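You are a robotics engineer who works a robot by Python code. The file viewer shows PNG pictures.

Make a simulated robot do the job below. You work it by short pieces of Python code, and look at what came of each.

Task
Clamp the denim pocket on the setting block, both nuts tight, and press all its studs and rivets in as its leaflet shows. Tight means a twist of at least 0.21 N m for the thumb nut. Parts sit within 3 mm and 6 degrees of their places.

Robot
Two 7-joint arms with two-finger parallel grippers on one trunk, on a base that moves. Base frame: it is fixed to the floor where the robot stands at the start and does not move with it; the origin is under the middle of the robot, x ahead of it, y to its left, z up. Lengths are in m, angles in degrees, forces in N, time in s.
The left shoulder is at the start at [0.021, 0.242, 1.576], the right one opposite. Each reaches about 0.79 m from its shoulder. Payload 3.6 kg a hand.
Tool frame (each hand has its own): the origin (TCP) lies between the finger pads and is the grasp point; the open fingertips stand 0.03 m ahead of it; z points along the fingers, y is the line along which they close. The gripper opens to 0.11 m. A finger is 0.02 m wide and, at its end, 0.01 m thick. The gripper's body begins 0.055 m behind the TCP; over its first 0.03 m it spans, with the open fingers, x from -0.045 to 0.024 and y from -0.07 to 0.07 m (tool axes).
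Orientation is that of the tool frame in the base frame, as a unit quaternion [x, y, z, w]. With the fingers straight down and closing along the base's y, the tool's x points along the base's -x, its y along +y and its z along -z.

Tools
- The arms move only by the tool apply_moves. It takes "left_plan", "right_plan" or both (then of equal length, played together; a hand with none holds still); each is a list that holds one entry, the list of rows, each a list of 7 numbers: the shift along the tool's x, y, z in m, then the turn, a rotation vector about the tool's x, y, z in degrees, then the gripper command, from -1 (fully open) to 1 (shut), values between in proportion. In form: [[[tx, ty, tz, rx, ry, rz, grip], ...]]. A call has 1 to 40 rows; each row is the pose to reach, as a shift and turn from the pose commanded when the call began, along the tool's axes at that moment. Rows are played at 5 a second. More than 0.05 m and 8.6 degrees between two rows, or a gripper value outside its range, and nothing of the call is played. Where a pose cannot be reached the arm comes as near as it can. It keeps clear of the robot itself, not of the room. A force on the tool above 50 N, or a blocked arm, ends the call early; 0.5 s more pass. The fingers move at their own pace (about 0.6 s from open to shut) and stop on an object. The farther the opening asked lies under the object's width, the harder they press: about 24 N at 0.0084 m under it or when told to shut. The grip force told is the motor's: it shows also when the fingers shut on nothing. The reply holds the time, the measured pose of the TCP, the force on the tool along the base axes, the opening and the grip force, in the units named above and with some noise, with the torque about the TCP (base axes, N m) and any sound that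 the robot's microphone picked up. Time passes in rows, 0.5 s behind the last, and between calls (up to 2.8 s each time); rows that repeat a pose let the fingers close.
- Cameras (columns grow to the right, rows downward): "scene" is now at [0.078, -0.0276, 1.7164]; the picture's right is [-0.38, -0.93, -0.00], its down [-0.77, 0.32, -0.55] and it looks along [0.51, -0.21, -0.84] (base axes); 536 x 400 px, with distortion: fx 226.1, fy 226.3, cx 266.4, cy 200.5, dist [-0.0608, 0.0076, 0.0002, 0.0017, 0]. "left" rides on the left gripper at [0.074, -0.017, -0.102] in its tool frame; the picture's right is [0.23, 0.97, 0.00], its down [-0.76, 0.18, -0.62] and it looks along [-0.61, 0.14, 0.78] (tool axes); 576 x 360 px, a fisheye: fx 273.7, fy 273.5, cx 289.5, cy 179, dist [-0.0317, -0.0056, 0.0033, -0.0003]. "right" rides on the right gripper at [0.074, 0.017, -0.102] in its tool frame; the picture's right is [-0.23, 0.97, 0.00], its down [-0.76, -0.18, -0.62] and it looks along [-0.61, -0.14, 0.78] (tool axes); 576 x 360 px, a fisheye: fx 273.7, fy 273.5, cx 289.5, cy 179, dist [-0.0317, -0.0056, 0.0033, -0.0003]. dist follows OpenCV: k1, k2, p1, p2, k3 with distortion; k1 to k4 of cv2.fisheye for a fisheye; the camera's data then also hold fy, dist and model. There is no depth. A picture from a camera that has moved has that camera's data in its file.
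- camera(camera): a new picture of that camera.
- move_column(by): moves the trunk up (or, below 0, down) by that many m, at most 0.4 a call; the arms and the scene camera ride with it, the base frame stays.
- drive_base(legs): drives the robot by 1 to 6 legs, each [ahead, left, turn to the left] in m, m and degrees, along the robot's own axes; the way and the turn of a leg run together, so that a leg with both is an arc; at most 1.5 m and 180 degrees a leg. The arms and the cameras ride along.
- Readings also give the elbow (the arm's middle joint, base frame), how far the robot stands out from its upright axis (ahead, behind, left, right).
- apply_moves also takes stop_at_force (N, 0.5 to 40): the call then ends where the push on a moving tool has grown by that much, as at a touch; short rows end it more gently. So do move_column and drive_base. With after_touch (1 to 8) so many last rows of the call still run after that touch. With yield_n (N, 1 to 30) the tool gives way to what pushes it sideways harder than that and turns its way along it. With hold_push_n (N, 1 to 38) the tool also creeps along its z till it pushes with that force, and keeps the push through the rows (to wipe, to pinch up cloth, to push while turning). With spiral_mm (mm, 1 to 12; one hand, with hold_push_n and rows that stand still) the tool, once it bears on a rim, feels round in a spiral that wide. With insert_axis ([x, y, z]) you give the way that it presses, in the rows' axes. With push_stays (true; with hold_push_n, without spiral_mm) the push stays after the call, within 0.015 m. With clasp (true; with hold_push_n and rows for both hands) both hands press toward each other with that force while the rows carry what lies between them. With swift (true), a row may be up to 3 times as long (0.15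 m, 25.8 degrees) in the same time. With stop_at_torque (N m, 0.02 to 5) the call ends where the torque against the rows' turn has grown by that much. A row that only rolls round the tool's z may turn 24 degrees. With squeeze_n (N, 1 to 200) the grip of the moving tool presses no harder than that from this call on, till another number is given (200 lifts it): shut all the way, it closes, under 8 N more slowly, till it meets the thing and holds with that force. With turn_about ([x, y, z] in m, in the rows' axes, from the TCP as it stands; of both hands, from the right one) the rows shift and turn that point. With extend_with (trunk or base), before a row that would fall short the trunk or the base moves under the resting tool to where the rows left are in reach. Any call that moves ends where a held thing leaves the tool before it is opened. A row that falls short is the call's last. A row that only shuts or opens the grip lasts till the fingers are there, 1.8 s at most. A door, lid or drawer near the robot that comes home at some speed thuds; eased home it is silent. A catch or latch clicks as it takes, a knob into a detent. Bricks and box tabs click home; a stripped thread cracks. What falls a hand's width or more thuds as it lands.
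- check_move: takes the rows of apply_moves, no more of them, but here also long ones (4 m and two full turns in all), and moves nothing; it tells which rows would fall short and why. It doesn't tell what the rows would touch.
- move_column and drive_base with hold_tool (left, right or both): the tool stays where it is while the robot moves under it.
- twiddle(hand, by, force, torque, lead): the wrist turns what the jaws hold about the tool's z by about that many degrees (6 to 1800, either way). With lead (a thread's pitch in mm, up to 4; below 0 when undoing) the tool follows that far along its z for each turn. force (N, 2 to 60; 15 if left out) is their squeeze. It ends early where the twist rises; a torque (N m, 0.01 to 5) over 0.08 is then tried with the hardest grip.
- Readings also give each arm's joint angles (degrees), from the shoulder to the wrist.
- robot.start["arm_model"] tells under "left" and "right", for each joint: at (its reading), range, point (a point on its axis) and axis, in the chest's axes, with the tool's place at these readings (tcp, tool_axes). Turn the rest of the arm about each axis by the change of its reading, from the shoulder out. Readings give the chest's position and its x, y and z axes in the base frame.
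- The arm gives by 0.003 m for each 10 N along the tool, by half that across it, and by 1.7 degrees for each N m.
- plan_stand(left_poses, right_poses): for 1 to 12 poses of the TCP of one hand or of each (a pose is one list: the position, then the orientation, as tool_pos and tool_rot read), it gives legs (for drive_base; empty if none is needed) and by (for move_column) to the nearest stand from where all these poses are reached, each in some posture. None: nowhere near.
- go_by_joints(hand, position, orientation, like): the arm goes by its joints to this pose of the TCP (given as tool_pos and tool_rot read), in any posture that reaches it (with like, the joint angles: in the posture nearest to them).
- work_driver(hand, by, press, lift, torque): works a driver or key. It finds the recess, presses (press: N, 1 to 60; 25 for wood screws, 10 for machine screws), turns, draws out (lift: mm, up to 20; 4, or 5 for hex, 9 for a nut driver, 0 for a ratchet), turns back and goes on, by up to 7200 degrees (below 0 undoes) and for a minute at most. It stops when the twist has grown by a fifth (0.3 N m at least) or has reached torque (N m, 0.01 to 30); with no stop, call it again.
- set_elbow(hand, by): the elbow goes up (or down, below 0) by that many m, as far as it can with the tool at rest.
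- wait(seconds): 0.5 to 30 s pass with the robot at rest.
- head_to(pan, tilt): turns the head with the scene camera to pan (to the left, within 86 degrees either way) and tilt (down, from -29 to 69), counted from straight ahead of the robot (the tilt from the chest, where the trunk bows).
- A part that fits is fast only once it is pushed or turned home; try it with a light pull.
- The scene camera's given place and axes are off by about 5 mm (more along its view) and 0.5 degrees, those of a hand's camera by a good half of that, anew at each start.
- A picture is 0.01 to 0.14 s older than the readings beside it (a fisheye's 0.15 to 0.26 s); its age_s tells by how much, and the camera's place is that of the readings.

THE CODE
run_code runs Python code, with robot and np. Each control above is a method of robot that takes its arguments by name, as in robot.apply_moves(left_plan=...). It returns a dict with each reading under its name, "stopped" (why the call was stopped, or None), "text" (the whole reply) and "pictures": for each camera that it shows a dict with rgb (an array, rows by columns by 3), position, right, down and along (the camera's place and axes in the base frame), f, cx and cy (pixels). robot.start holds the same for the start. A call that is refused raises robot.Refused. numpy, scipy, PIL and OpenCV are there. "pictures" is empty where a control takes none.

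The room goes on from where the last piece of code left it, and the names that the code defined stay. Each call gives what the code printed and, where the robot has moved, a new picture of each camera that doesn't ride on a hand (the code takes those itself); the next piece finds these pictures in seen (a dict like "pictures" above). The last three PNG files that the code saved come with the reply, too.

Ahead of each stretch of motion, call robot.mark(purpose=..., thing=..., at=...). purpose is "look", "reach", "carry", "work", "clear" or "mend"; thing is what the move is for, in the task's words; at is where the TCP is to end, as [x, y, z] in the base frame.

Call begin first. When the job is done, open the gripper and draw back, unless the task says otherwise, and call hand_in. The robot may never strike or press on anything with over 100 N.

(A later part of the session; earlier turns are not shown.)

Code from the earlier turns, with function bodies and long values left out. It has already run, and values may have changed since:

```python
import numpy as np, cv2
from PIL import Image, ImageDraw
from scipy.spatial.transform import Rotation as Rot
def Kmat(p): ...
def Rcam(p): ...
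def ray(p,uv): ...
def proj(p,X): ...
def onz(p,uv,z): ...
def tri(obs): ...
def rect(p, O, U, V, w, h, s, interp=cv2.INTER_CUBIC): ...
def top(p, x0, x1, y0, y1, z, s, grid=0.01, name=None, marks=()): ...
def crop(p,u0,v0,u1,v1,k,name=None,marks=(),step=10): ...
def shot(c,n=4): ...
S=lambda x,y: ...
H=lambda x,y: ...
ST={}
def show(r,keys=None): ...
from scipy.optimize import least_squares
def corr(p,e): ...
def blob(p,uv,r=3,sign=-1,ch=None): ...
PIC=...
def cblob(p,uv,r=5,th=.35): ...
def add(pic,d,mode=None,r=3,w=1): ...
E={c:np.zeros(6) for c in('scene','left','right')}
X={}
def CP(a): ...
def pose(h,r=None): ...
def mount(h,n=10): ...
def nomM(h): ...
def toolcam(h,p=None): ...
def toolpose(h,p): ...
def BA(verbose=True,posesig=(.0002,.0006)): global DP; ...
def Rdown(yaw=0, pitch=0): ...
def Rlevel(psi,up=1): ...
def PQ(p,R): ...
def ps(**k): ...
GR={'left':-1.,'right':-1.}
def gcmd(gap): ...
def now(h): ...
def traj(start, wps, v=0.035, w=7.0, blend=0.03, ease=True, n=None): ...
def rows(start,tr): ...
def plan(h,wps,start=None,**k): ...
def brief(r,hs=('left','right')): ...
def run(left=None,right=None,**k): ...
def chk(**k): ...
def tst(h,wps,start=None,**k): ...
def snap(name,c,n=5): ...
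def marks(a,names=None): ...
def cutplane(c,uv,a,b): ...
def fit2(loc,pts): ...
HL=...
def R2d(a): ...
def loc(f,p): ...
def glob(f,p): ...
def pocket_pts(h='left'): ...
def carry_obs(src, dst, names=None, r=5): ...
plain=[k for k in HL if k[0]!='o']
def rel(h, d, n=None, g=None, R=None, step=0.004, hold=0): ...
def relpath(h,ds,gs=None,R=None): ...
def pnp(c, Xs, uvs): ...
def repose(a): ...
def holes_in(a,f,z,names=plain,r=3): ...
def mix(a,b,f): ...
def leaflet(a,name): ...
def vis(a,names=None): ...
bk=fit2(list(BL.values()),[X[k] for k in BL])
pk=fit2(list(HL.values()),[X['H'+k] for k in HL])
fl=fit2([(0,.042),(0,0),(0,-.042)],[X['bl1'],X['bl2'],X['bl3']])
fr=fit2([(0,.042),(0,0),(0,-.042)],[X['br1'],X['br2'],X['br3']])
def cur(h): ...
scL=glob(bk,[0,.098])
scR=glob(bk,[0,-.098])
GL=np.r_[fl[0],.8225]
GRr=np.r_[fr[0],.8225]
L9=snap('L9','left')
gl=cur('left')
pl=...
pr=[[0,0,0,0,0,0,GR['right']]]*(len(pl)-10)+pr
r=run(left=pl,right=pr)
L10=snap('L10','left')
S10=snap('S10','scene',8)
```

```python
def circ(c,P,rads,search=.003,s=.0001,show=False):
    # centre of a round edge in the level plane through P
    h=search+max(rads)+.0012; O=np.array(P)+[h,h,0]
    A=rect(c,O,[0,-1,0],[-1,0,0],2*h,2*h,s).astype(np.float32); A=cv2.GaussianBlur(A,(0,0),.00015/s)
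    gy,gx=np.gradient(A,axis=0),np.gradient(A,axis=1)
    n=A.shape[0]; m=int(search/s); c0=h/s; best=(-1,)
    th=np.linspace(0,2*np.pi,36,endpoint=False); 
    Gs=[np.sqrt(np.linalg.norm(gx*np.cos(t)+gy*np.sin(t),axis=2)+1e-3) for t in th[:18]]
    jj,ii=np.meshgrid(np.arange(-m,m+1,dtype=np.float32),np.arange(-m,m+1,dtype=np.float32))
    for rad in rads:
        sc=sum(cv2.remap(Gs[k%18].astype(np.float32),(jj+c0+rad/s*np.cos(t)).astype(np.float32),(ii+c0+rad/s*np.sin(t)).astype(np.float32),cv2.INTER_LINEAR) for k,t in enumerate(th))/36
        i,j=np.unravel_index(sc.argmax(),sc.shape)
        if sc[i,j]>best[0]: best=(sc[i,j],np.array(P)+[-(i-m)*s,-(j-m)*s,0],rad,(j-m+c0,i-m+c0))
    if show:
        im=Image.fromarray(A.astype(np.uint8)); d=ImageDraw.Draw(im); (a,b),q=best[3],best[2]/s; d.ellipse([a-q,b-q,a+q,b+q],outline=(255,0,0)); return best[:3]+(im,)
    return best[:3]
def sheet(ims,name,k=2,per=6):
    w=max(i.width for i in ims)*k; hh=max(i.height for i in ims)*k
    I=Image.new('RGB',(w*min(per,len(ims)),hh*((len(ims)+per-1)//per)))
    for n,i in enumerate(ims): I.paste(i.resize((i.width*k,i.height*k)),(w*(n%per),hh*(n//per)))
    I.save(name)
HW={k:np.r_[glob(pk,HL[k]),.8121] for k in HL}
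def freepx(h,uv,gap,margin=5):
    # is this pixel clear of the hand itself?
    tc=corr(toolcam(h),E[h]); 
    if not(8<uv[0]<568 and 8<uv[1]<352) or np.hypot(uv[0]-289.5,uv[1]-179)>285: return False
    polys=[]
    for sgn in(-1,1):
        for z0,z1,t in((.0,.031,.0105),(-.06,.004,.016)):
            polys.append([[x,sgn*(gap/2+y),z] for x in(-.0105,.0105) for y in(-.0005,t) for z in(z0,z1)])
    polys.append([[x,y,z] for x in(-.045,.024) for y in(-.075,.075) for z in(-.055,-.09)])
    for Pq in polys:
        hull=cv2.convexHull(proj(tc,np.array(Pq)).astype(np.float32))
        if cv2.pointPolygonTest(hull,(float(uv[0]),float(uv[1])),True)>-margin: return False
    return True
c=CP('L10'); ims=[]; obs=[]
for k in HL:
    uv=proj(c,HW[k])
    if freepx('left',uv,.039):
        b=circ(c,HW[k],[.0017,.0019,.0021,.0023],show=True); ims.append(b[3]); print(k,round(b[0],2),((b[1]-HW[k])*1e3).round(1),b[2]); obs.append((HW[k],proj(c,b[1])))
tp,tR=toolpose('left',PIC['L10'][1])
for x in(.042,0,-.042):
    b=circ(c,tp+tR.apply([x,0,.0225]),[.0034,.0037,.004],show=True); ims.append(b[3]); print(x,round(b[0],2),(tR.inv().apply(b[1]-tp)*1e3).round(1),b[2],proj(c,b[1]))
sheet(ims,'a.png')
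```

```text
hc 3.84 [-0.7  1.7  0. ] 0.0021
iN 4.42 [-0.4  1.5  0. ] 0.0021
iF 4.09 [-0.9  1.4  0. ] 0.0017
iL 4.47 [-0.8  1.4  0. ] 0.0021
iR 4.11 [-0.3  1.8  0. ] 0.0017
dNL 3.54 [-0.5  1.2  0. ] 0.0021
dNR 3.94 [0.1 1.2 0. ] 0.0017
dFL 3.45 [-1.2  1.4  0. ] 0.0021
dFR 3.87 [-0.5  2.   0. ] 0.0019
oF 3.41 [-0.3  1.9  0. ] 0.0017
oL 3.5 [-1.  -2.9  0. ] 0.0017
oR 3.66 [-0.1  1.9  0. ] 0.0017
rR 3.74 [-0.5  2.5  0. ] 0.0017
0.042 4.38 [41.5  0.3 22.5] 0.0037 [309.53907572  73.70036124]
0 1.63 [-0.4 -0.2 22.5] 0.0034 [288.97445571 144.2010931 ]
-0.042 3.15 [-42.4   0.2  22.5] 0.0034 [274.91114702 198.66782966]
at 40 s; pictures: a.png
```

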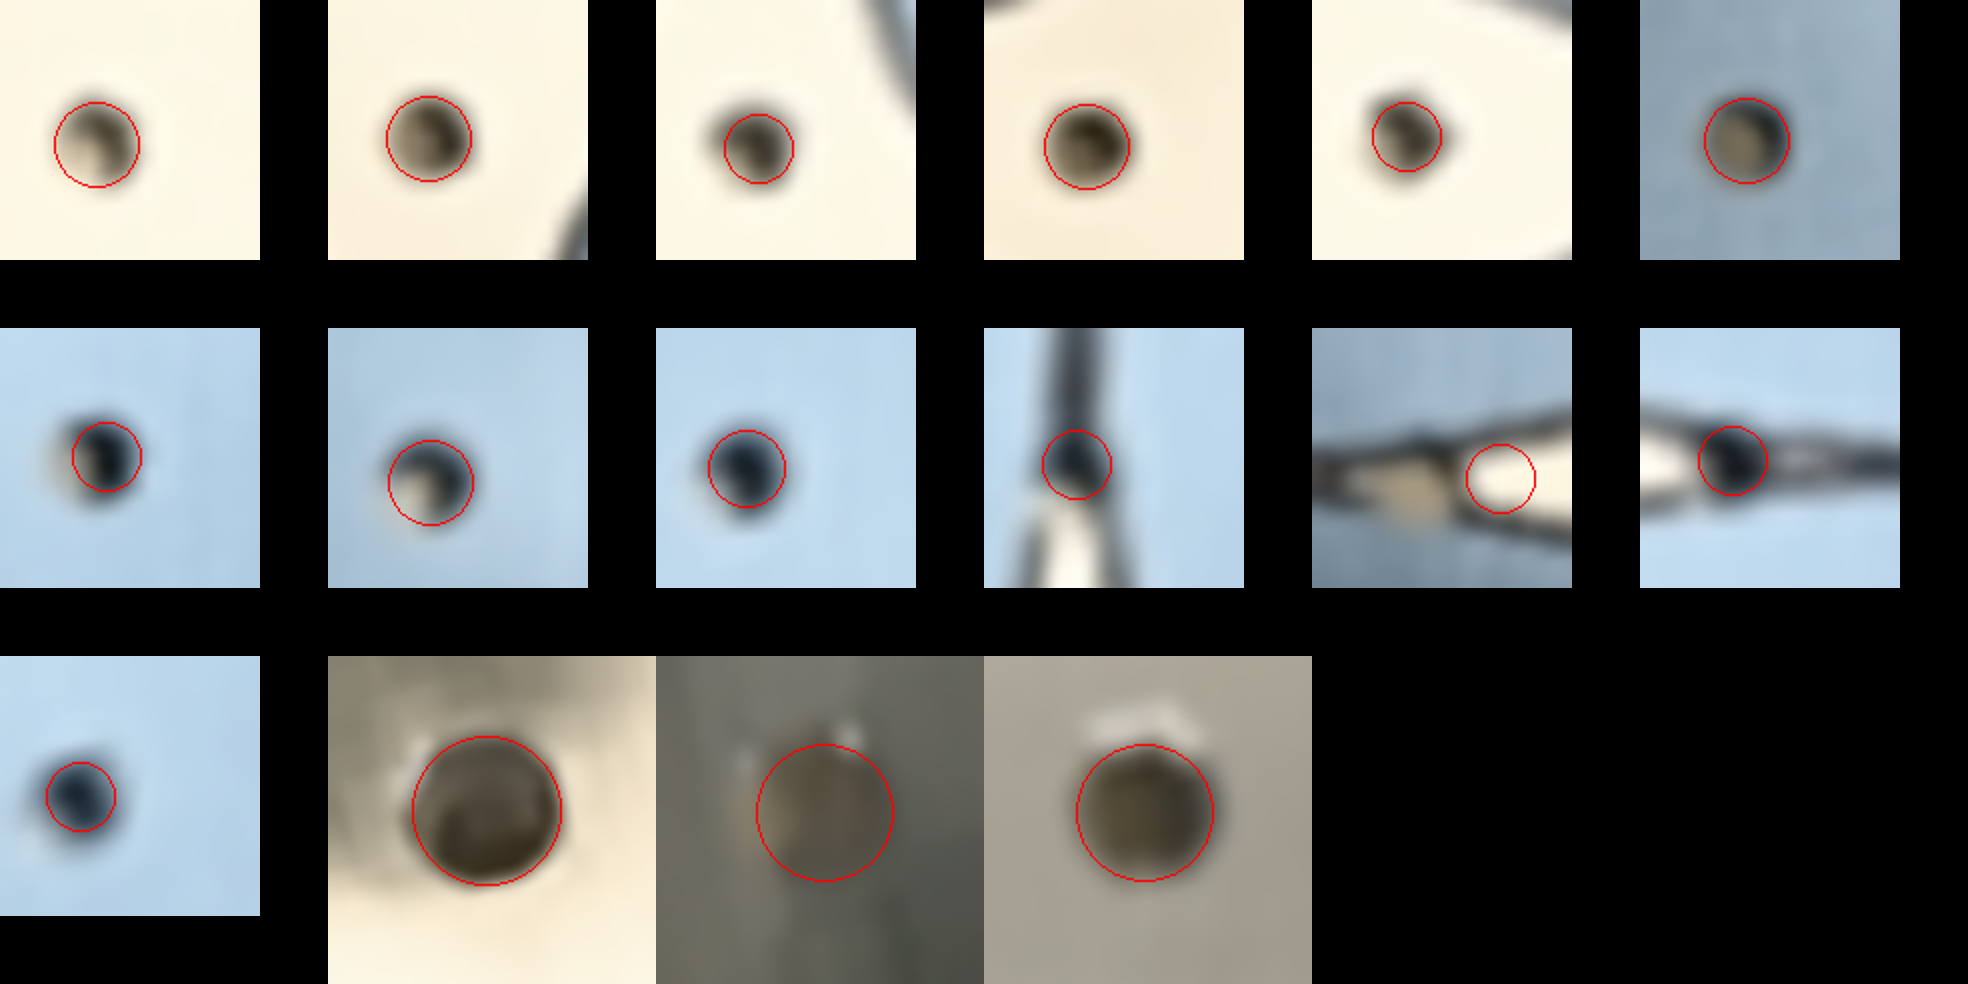

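```python
obs=[]
for k in plain:
    if freepx('left',proj(c,HW[k]),.039): b=circ(c,HW[k],[.0022]); obs.append((HW[k],proj(c,b[1])))
c2,s_=pnp(c,np.array([o[0] for o in obs]),np.array([o[1] for o in obs])); print((s_.x*1e3).round(2),(s_.fun[6:]*.25).round(1))
def truetool(h,c):
    tc=corr(toolcam(h),E[h]); R=Rcam(c)@Rcam(tc).T; return c['position']-R@tc['position'],Rot.from_matrix(R)
tp,tR=truetool('left',c2); print(tp,(tR*Rdown().inv()).as_euler('xyz',degrees=True))
hb=[tp+tR.apply(np.array(v)/1e3) for v in[(41.4,.3,22.5),(-.6,.2,22.5),(-42.6,.2,22.5)]]
print([(loc(bk,v)*1e3).round(1) for v in hb],hb[1])
cs=CP('S10'); o=[(HW[k],blob(S10,proj(cs,HW[k]),2)) for k in plain]; cs2,s_=pnp(cs,np.array([a for a,b in o]),np.array([b for a,b in o])); print((s_.x*1e3).round(2))
for v,uvl in zip(hb[:2],[(309.5,73.7),(289,144.2)]):
    b=circ(cs2,v,[.0036]); T=tri([(cs2,proj(cs2,b[1])),(c2,uvl)]); print((loc(bk,b[1])*1e3).round(1),(loc(bk,T[0])*1e3).round(1),T)
for k in('pinNLt','scLt','pinFLt','pinNLb','scLb','pinFLb'): print(k,(loc(bk,X[k])*1e3).round(1))
```

```text
[-0.61  0.76 -0.82 -0.64 -3.19  1.59] [-0.1  0.1  0.   0.   0.  -0.1 -0.   0.2 -0.2 -0.1  0.1  0.1  0.1 -0.3
 -0.   0.4 -0.  -0.  -0.2 -0.2]
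[ 0.59061991 -0.31453236  0.87653839] [ 0.14801513  0.17238486 -1.32023224]
[array([-41.4,  97.9]), array([ 0.5, 97.6]), array([42.5, 97.3])] [ 0.59115802 -0.31428657  0.85403728]
[ 0.02 -0.03 -0.23  0.21 -0.03  0.24]
[-44.4  95.9] [-38.4  98.9] (array([ 0.55223697, -0.31230537,  0.84306895]), [array([-0.4,  0.2]), array([-1.,  0.])])
[-2.4 96.2] [10.5 99.7] (array([ 0.60116609, -0.31226961,  0.83640511]), [array([ 0.2, -0.2]), array([ 0.6, -0.3])])
pinNLt [-41.4  98.1]
scLt [-0.4 97.7]
pinFLt [41.9 98.3]
pinNLb [-42.1  97.6]
scLb [-0.  97.7]
pinFLb [42.2 98.3]
at 40 s; pictures: none, as the robot has not moved
```

```python
print(cs2['position'],c2['position'])
print([proj(cs2,v) for v in hb],[ (loc(bk,onz(cs2,uv,.854))*1e3).round(1) for uv in[(180,237.7),(174.4,211.2)]])
tips=[tp+tR.apply([x,y,.03]) for x in(-.01,.01) for y in(-.0197,.0197,-.0297,.0297)]
cor=[tp+tR.apply([.0544,y,z]) for y in(-.02,.02) for z in(.0225,.0305)]
crop(S10,145,170,215,260,14,'a.png',marks=[proj(cs2,v) for v in hb+tips+cor])
```

```text
[ 0.40168468 -0.36893485  1.11310983] [ 0.51370044 -0.32984134  0.98351759]
[array([178.2835668 , 236.31249921]), array([173.09594322, 209.359039  ]), array([168.67456561, 186.0107268 ])] [array([-44. ,  96.2]), array([-3. , 96.4])]
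at 40 s; pictures: a.png
```

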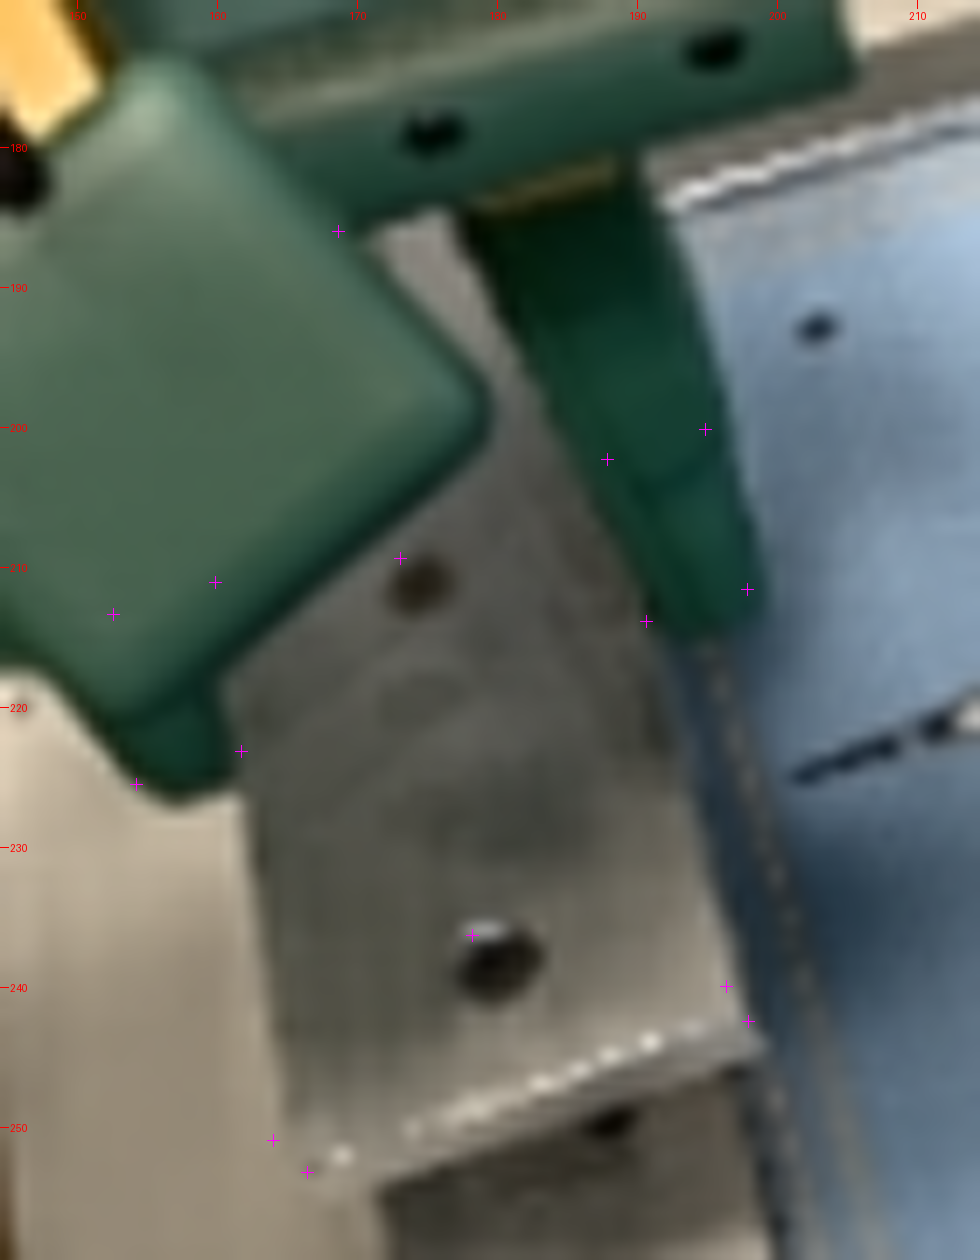

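```python
tcL=corr(toolcam('left'),E['left'])
def camof(h,p,R):
    tc=corr(toolcam(h),E[h]); q=dict(tc); q['position']=p+R.apply(tc['position']); q['right'],q['down'],q['along']=(R.as_matrix()@Rcam(tc)).T; return q
p0,R0=cur('left'); Xs=np.array([o[0] for o in obs]); U_=np.array([o[1] for o in obs])
bh=np.array([(41.4,.3,22.5),(-.6,.2,22.5)])/1e3; su=np.array([(179.8,237.9),(174.4,211.2)])
for sp in(.0005,.005):
  for sc_ in(1,.9975):
    Xq=(Xs-HW['hc'])*sc_+HW['hc']
    def f(x):
        p=p0+x[:3]; R=Rot.from_rotvec(x[3:])*R0
        return np.r_[x[:3]/sp,x[3:]/.0015*(.0005/sp)**.5,((proj(camof('left',p,R),Xq)-U_)/.25).ravel(),((proj(cs2,p+R.apply(bh))-su)/.25).ravel()]
    s_=least_squares(f,np.zeros(6),x_scale=.001); p=p0+s_.x[:3]; R=Rot.from_rotvec(s_.x[3:])*R0
    print((s_.x[:3]*1e3).round(1),np.degrees(s_.x[3:]).round(2),(s_.fun[6:]*.25).round(1),[(loc(bk,v)*1e3).round(1) for v in p+R.apply(bh)],p[2])
crop(L10,60,0,400,230,4,'a.png',marks=[proj(c2,v) for v in [np.r_[glob(bk,[x,y]),.812] for x,y in[(-.079,.12),(-.079,.086),(-.06,.12),(-.06,.086),(.065,0),(.065,.03)]]+list(HW.values())])
```

```text
[ 0.7 -0.5  0.3] [-0.23 -0.25  0.07] [-0.1  0.3  0.1  0.  -0.   0.2  0.2  0.6 -0.3 -0.1  0.5  0.3 -0.1 -0.5
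  0.1  0.9 -0.2  0.1 -0.5 -0.2 -0.6 -1.1 -0.7 -1.3] [array([-41.8,  97.3]), array([ 0.2, 97.1])] 0.8752949836939635
[ 0.7 -0.6  0.2] [-0.22 -0.24  0.07] [-0.1  0.3  0.1  0.1 -0.1  0.1  0.1  0.6 -0.3 -0.1  0.4  0.3 -0.  -0.4
  0.   0.8 -0.2  0.  -0.4 -0.3 -0.5 -1.1 -0.6 -1.3] [array([-41.7,  97.2]), array([ 0.3, 97.1])] 0.8751479569458445
[ 0.5 -0.3 -0.7] [-0.63 -0.75 -0.03] [-0.1  0.3 -0.2 -0.1  0.1  0.1  0.2  0.6 -0.3 -0.2  0.3  0.2 -0.3 -0.5
  0.2  0.9 -0.  -0.1 -0.  -0.6 -0.4 -0.6 -0.4 -0.9] [array([-41.7,  97.4]), array([ 0.3, 97.2])] 0.8742559810698214
[ 0.6 -0.4 -0.9] [-0.63 -0.7  -0.04] [-0.2  0.3 -0.2 -0.   0.1  0.1  0.1  0.6 -0.3 -0.2  0.2  0.2 -0.2 -0.5
  0.2  0.9 -0.  -0.1  0.  -0.6 -0.3 -0.6 -0.3 -0.9] [array([-41.6,  97.3]), array([ 0.4, 97.1])] 0.8740529020235492
at 40 s; pictures: a.png
```

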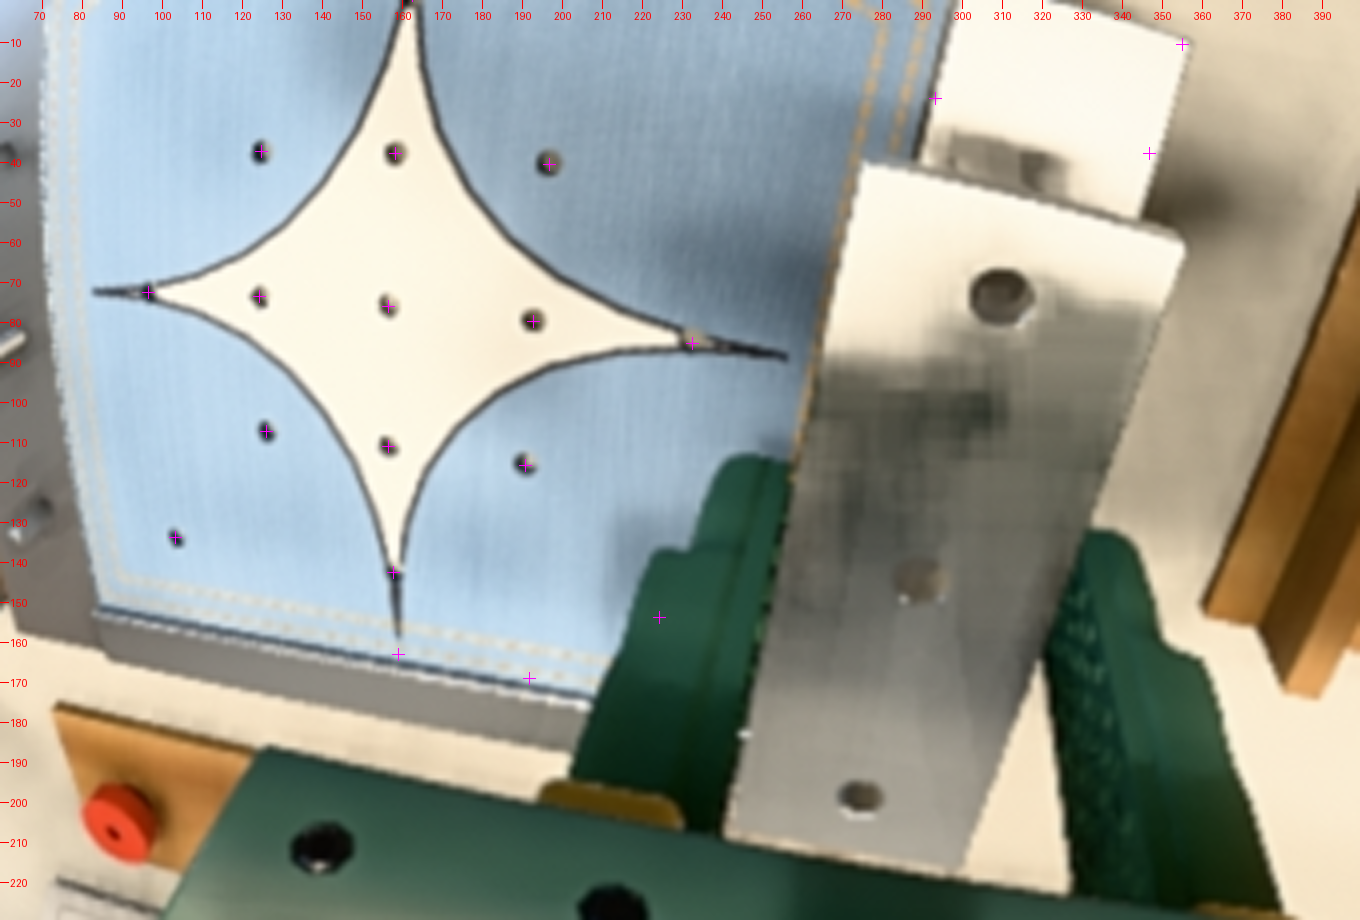

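```python
def drop(h,dxy,dz,dyaw=0,step=.004,first=.004,hold=1):
    R=cur(h)[1]; zs=np.linspace(first,dz,max(2,int(np.ceil((dz-first)/step))+1))
    out=[[float(x) for x in R.inv().apply([dxy[0],dxy[1],-z])]+[0,0,float(-dyaw),GR[h]] for z in zs]
    return out+[out[-1]]*hold
r=run(left=drop('left',(0,.0008),.0325,.2),stop_at_force=6); print(r['left_tool_pos'])
L11=snap('L11','left'); S11=snap('S11','scene',6); crop(L11,190,0,400,230,5,'a.png'); crop(S11,140,140,260,290,8,'b.png')
```

```text
t 41.9 stopped: stopped in row 5 (left hand): the force on the tool changed by as much as was asked; the commanded pose now lies on the row's line, as far along as the tool got
  left [ 589.3 -314.1  866. ] rot [ 0.27  0.32 -1.22] F [0.0, -1.0, -0.8] T [0.0, -0.01, -0.02] gap 0.0393 24.3 J [144.7, 16.7, -105.8, 116.6, 141.4, -86.2, 115.3] el [0.572, -0.0367, 1.1328]
  > left joints allow a turn about the tool's z of: [340.0, -80.0]
  > stopped in row 5 (left hand): the force on the tool changed by as much as was asked; the commanded pose now lies on the row's line, as far along as the tool got
[0.5906, -0.314, 0.866]
at 42 s; pictures: scene, a.png, b.png
```

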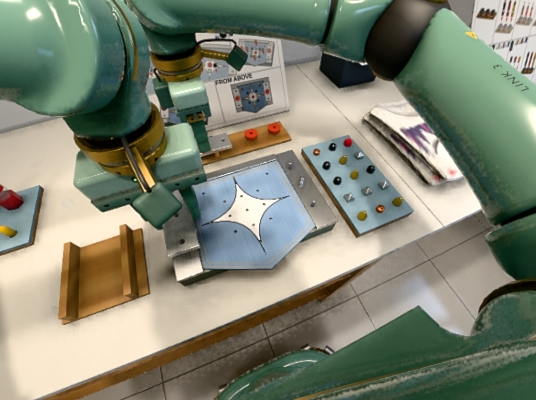

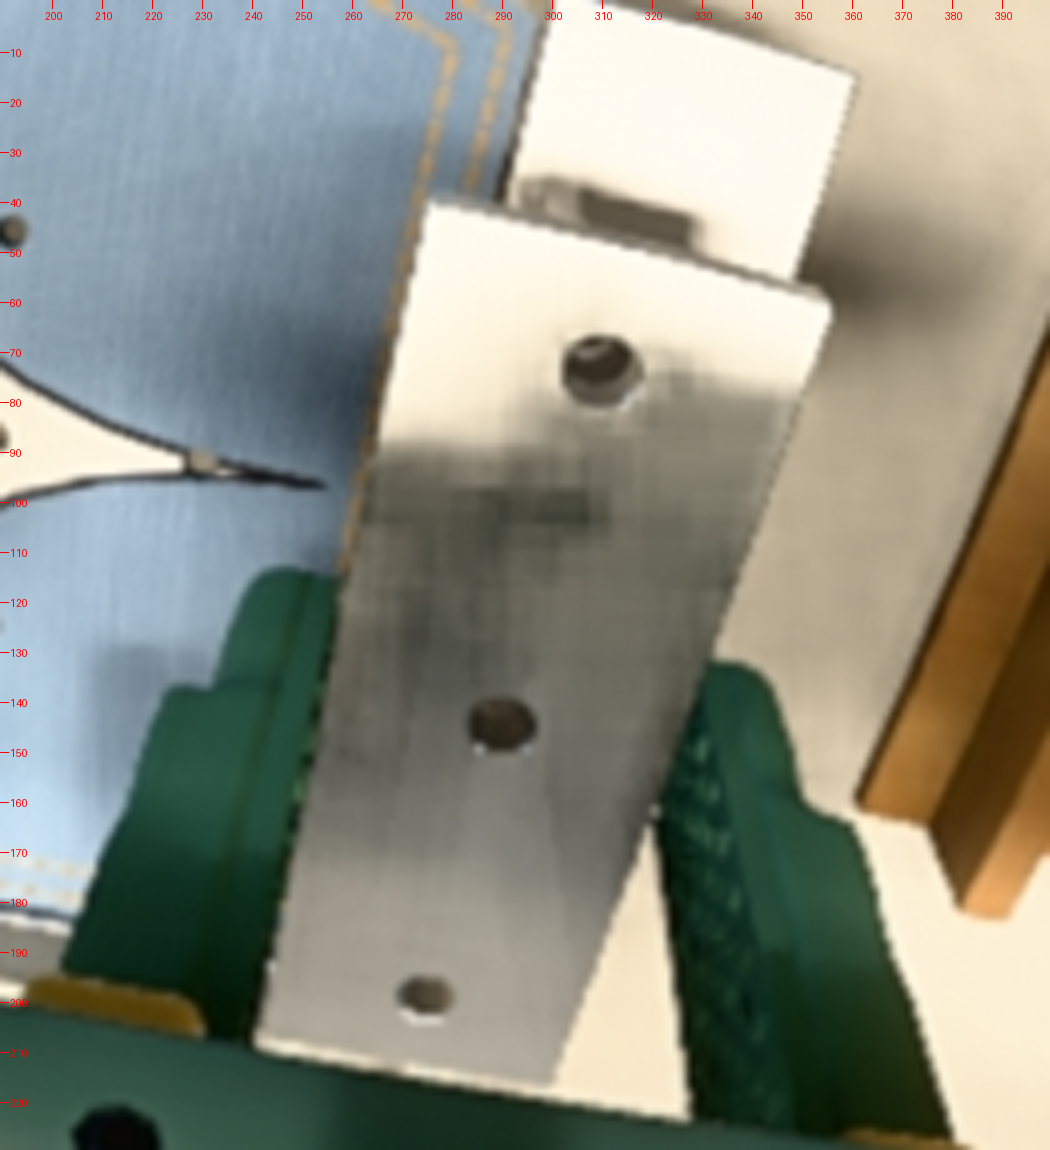

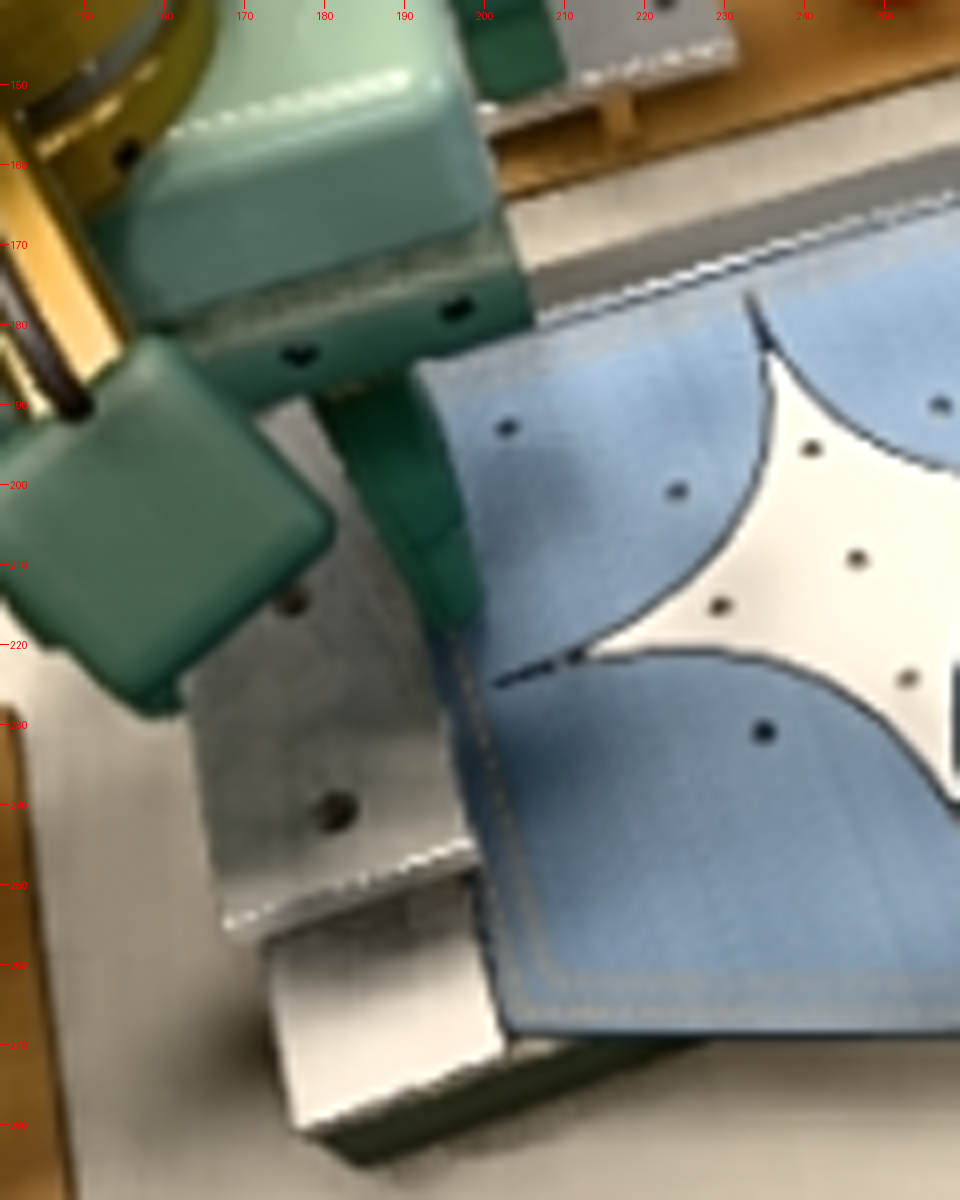

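```python
def locate(a,names=plain,gap=.039,pts=None,rad=.0022,verbose=True):
    h=PIC[a][0]; c=corr(PIC[a][1],E[h]); o=[]
    for k in names:
        if freepx(h,proj(c,HW[k]),gap): b=circ(c,HW[k],[rad]); o.append((HW[k],proj(c,b[1])))
    p0,R0=cur(h); Xs=np.array([x[0] for x in o]); U_=np.array([x[1] for x in o])
    s=least_squares(lambda x:np.r_[x[:3]/.0005,x[3:]/.0015,((proj(camof(h,p0+x[:3],Rot.from_rotvec(x[3:])*R0),Xs)-U_)/.4).ravel()],np.zeros(6),x_scale=.001,loss='soft_l1',f_scale=1.5)
    p=p0+s.x[:3]; R=Rot.from_rotvec(s.x[3:])*R0
    if verbose: print('locate',len(o),(s.x[:3]*1e3).round(1),np.degrees(s.x[3:]).round(2),'res',np.abs(s.fun[6:]*.4).max().round(1))
    cc=camof(h,p,R); cc['rgb']=PIC[a][1]['rgb']
    return p,R,cc
p,R,cc=locate('L11')
print([(loc(bk,v)*1e3).round(1) for v in p+R.apply([[.0414,.0003,.0305],[-.0006,.0002,.0305]])],p)
th=np.linspace(0,2*np.pi,16,endpoint=False)
def ring(P,r): return np.array(P)+r*np.c_[np.cos(th),np.sin(th),0*th]
im=crop(L11,295,58,325,88,30); d=ImageDraw.Draw(im)
for pts,col in((ring(np.r_[glob(bk,[-.042,.098]),.8235],.003),'red'),(ring(p+R.apply([.0414,.0003,.0305]),.0033),'cyan'),(ring(p+R.apply([.0414,.0003,.0225]),.0037),'yellow')):
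    uv=(proj(cc,pts)-[295,58]+.5)*30; d.polygon([tuple(x) for x in uv],outline=col)
im.save('a.png')
top(CP('R8'),.53,.65,-.525,-.495,.8235,.0001,.005).rotate(90,expand=True).save('b.png')
top(cc,.49,.56,-.345,-.28,.812,.00007,.005,'c.png',marks=[glob(bk,[x,y]) for x,y in[(-.079,.12),(-.079,.086),(-.06,.12),(-.06,.086)]])
```

```text
locate 10 [-0.9 -0.6  0.6] [-0.05  0.01 -0.01] res 0.4
[array([-43.1,  97.8]), array([-1.1, 97.5])] [ 0.58907347 -0.31464087  0.86660539]
at 42 s; pictures: a.png, b.png, c.png
```

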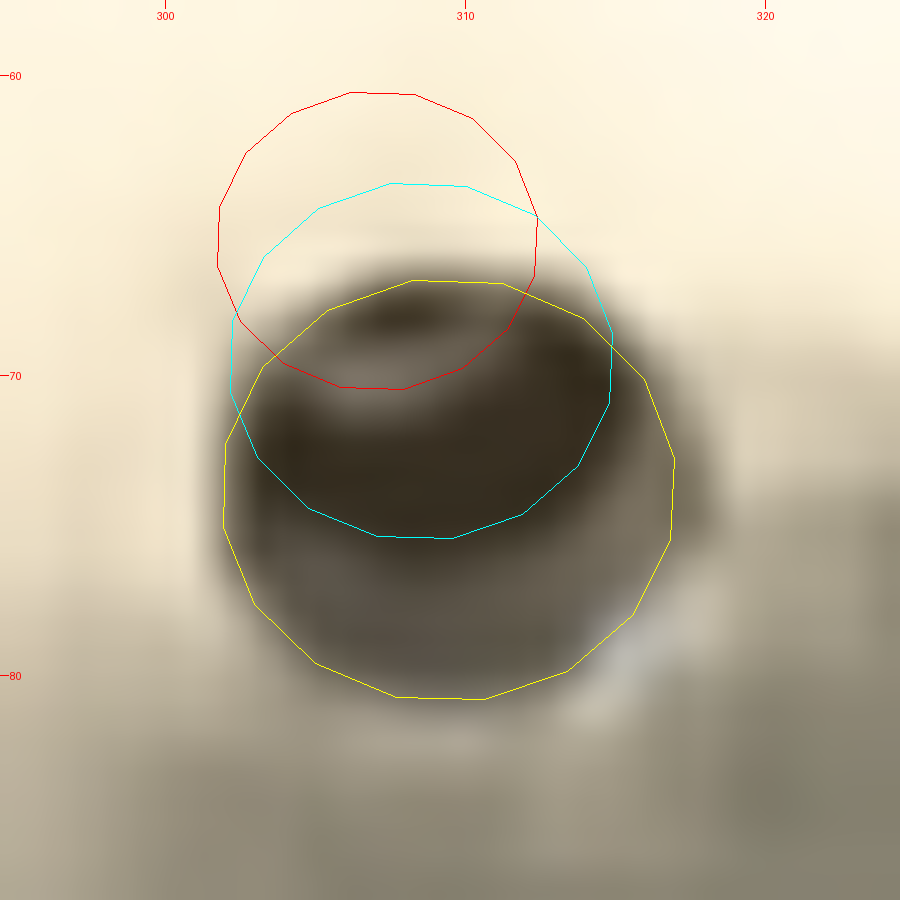

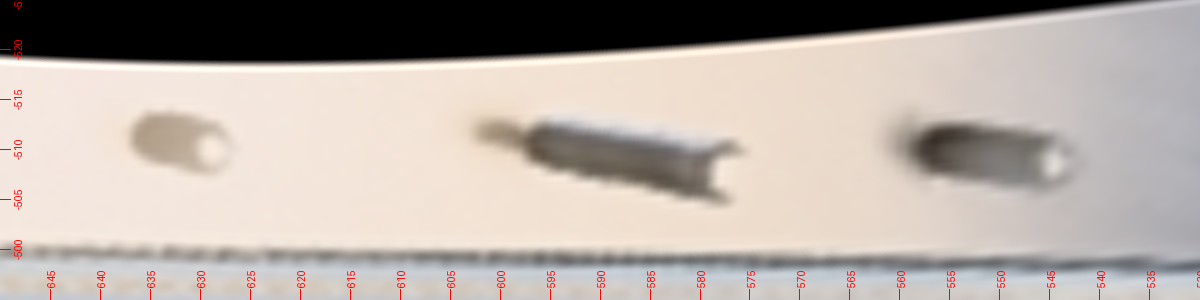

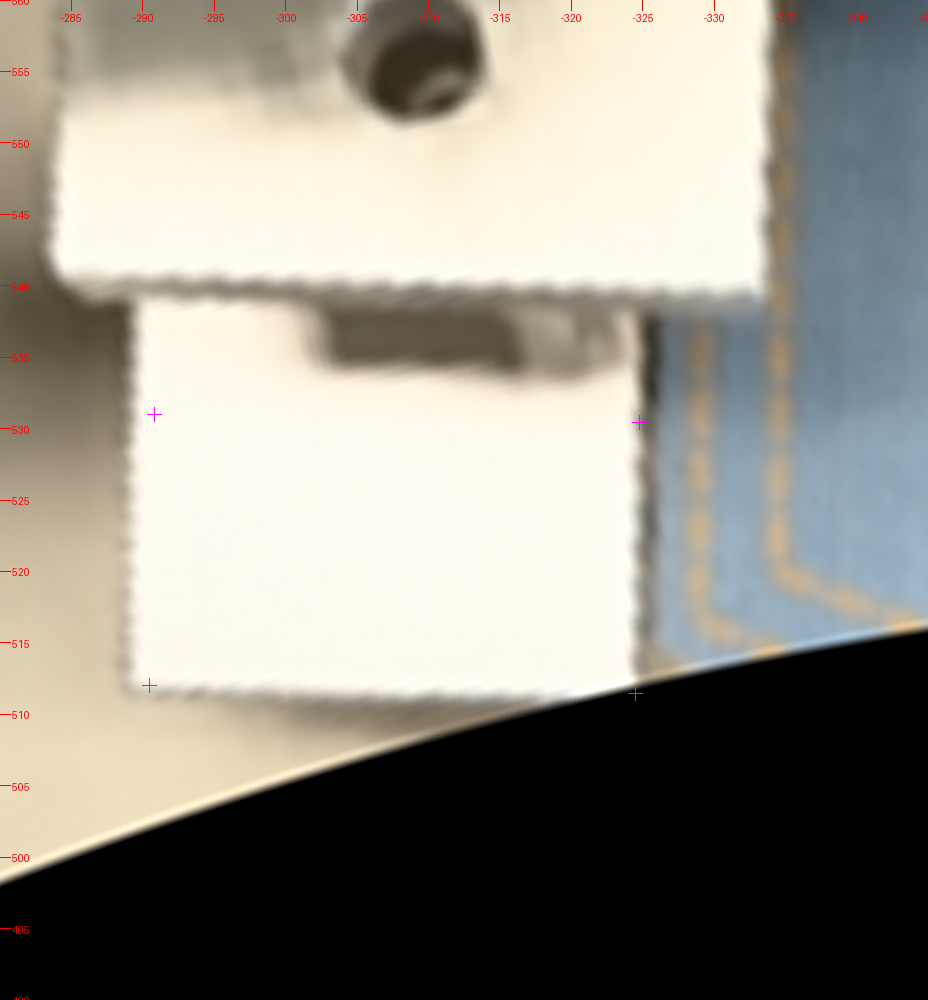

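```python
r=run(left=relpath('left',[[.0016,.0004,0]]))
r=run(left=[[0,0,0,0,0,0,1]]*3,hold_push_n=7,spiral_mm=2); print(r['left_tool_pos'])
L12=snap('L12','left'); S12=snap('S12','scene',6); crop(L12,190,0,400,230,5,'a.png'); crop(S12,140,140,260,290,8,'b.png')
```

```text
t 42.6 stopped: None
  left [ 593.2 -314.4  866.3] rot [ 0.29  0.31 -1.2 ] F [0.1, 0.5, -0.8] T [0.0, 0.05, 0.03] gap 0.0393 24.1 J [144.6, 16.7, -105.9, 116.3, 141.4, -86.3, 115.1] el [0.5701, -0.0384, 1.133]
  > left joints allow a turn about the tool's z of: [340.0, -90.0]
t 49.4 stopped: stopped in row 3 (left hand): it sank and bears again, or is held from two sides; the commanded pose is now the measured one
  left [ 594.  -313.   843.8] rot [ 0.09  0.49 -0.37] F [-2.1, 0.1, 2.3] T [0.04, 0.07, 0.02] gap 0.0393 24.1 J [142.2, 16.4, -107.8, 117.1, 137.3, -83.7, 116.0] el [0.5799, -0.0366, 1.1216]
  > left joints allow a turn about the tool's z of: [340.0, -90.0]
  > the left tool went since the first touch: [0.0016, 0.0006, 0.0001]
  > stopped in row 3 (left hand): it sank and bears again, or is held from two sides; the commanded pose is now the measured one
[0.5932, -0.3131, 0.8435]
at 49 s; pictures: scene, a.png, b.png
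```

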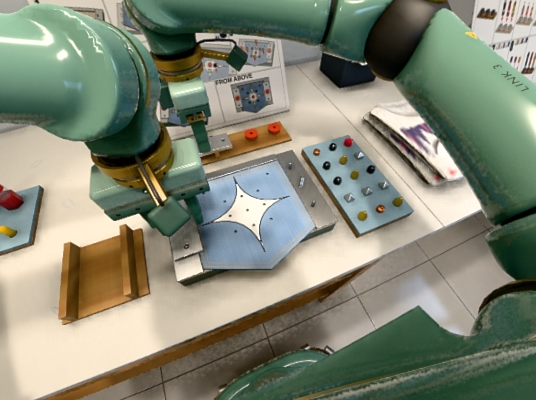

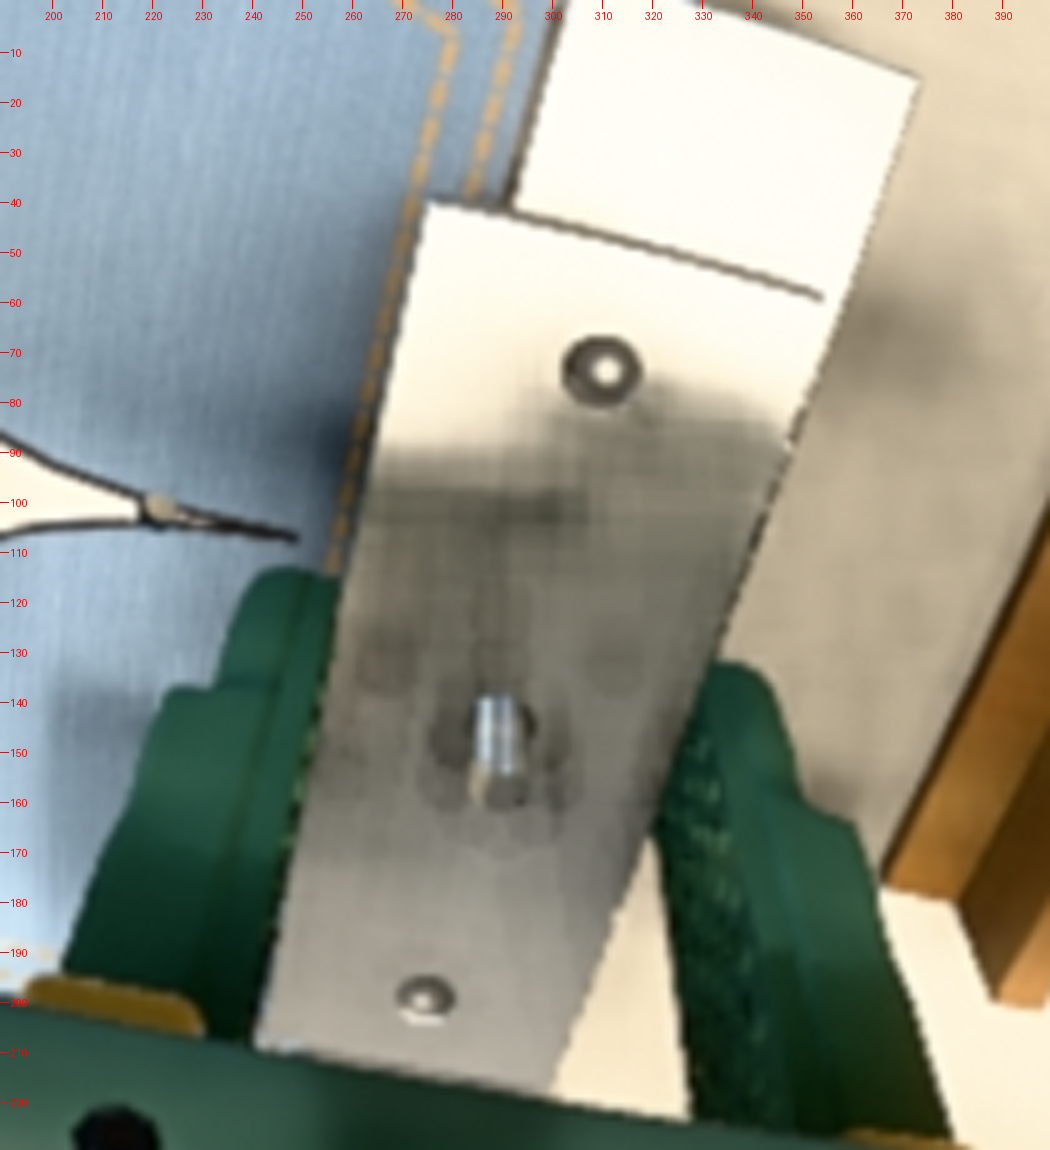

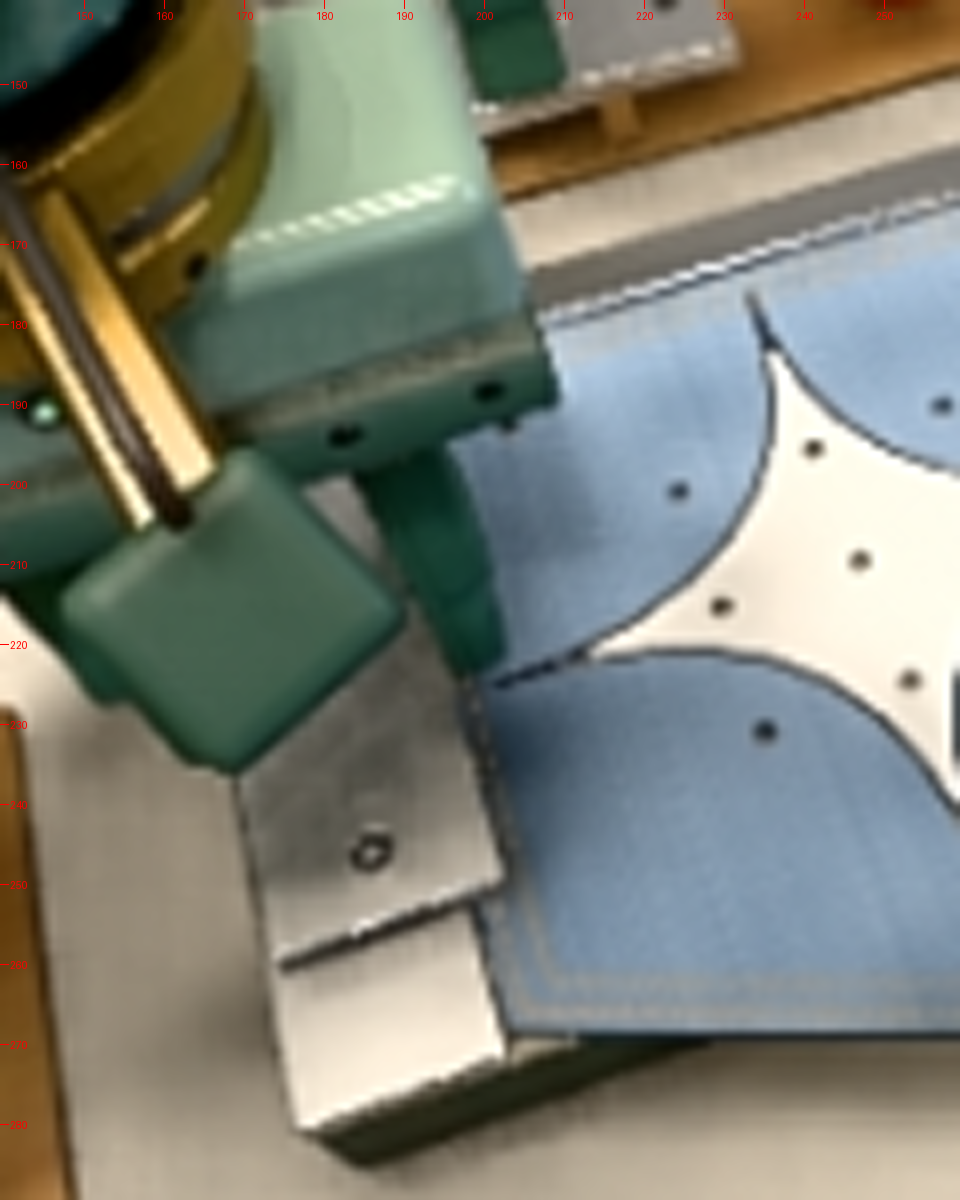

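```python
p,R,cc=locate('L12'); print(p,[(loc(bk,v)*1e3).round(1) for v in p+R.apply([[.0414,.0003,.0305],[-.0006,.0002,.0305]])],'screw top',(loc(bk,onz(cc,(289.6,157.5),.8352))*1e3).round(1))
R12=snap('R12','right'); c=CP('R12'); tp,tR=toolpose('right',R12)
hs=[circ(c,X[k],[.0037])[1] for k in('br1','br2','br3')]; print([(tR.inv().apply(v-tp)*1e3).round(1) for v in hs])
crop(R12,190,0,400,230,5,'a.png',marks=[proj(c,v) for v in hs])
```

```text
locate 10 [-2.3 -0.7  0.3] [-0.02  0.01  0.01] res 0.3
[ 0.59125745 -0.31375259  0.84394367] [array([-41.,  98.]), array([ 1. , 98.3])] screw top [ 0.4 98.2]
[array([-44.3,  -1.3,  47.5]), array([-3.1, -1.3, 48.3]), array([39.2, -1.6, 48.2])]
at 49 s; pictures: a.png
```

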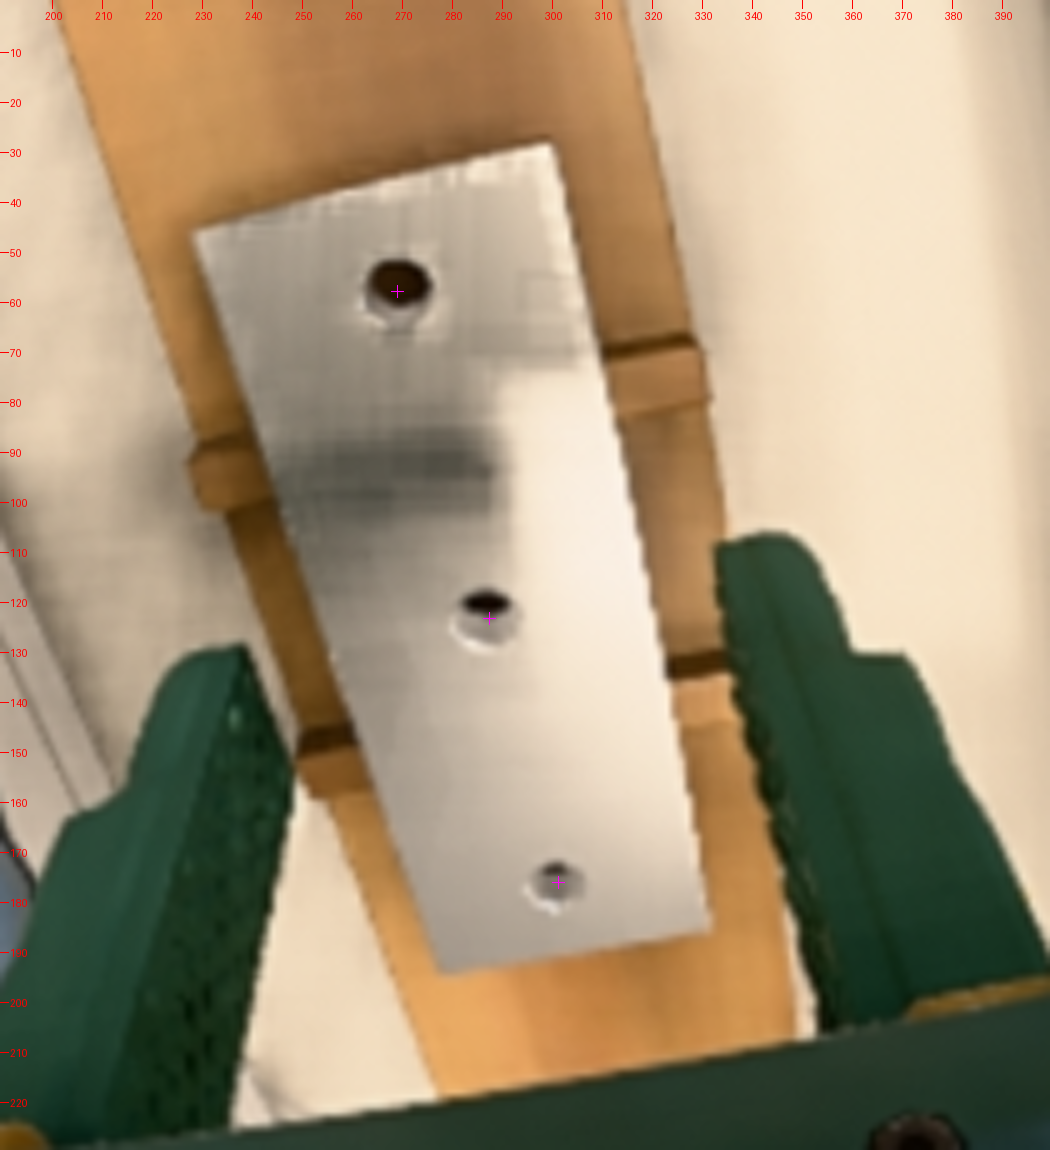

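```python
st=cur('left'); go=gcmd(.052); PARK=np.array([.59,-.09,.93])
tr=[(st[0],st[1],go)]*2+traj((st[0],st[1],go),[(st[0]+[0,0,.045],st[1],go),(PARK,Rdown(0),go)],v=.035,blend=.03)
pl=rows(st,tr)
g=GR['right']; d=np.array([-.0028,-.0014,.0255])
pr=[[0,0,0,0,0,0,g]]*(len(pl)-6)+[[d[0]*a,d[1]*a,d[2]*b,0,0,0,g] for a,b in((.5,.1),(1,.35),(1,.65),(1,.9),(1,1),(1,1))]
chk(left=pl,right=pr)
robot.mark(purpose='clear',thing='left clamp bar',at=list(PARK))
run(left=pl[:5]); 
st=cur('left'); pl=plan('left',[(PARK,Rdown(0))],start=st,v=.04); pr=pr[-6:]; pr=[[0,0,0,0,0,0,g]]*(len(pl)-6)+pr
robot.mark(purpose='reach',thing='right clamp bar',at=list(GRr))
run(left=pl,right=pr)
r=run(right=[[0,0,0,0,0,0,1]]*2)
R13=snap('R13','right'); c=CP('R13'); tp,tR=toolpose('right',R13)
hs=[circ(c,tp+tR.apply([x,0,.0228]),[.0037])[1] for x in(.042,0,-.042)]; print([(tR.inv().apply(v-tp)*1e3).round(1) for v in hs])
crop(R13,190,0,400,230,5,'a.png',marks=[proj(c,v) for v in hs])
```

```text
every row is in reach
t 51.0 stopped: None
  left [ 593.4 -286.5  893. ] rot [ 0.07  0.51 -0.46] F [0.9, -0.2, 0.1] T [0.04, 0.0, 0.0] gap 0.0525 0.1 J [148.2, 22.4, -105.7, 118.0, 146.2, -89.5, 112.9] el [0.5516, -0.0056, 1.1433]
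  > left joints allow a turn about the tool's z of: [330.0, -80.0]
t 52.9 stopped: None
  left [590.3 -92.  930.6] rot [ 0.07 -0.18  0.09] F [-0.2, -0.8, 0.0] T [-0.01, -0.01, 0.02] gap 0.0525 0.0 J [154.7, 60.4, -107.0, 128.2, 155.9, -114.5, 103.7] el [0.4463, 0.1607, 1.0889]
  right [ 758.9 -379.8  822.5] rot [7.000e-02 5.000e-02 8.901e+01] F [0.4, -0.5, 0.5] T [0.01, 0.0, -0.01] gap 0.05 0.0 J [115.6, 14.4, -87.8, 80.5, 130.3, -114.5, 14.9] el [0.6125, -0.6341, 0.9938]
  > left joints allow a turn about the tool's z of: [290.0, -70.0]
  > right joints allow a turn about the tool's z of: [190.0, -210.0]
t 54.0 stopped: None
  right [ 757.5 -380.3  822.7] rot [1.300e-01 5.000e-02 8.905e+01] F [0.3, 0.0, 0.3] T [0.0, -0.02, -0.01] gap 0.0394 24.1 J [115.7, 14.4, -87.8, 80.4, 130.5, -114.5, 14.8] el [0.6157, -0.6267, 0.9926]
  > right joints allow a turn about the tool's z of: [190.0, -210.0]
[array([41.5, -0.1, 22.8]), array([-0.2, -0.3, 22.8]), array([-42.7,   0.2,  22.8])]
at 54 s; pictures: scene, a.png
```

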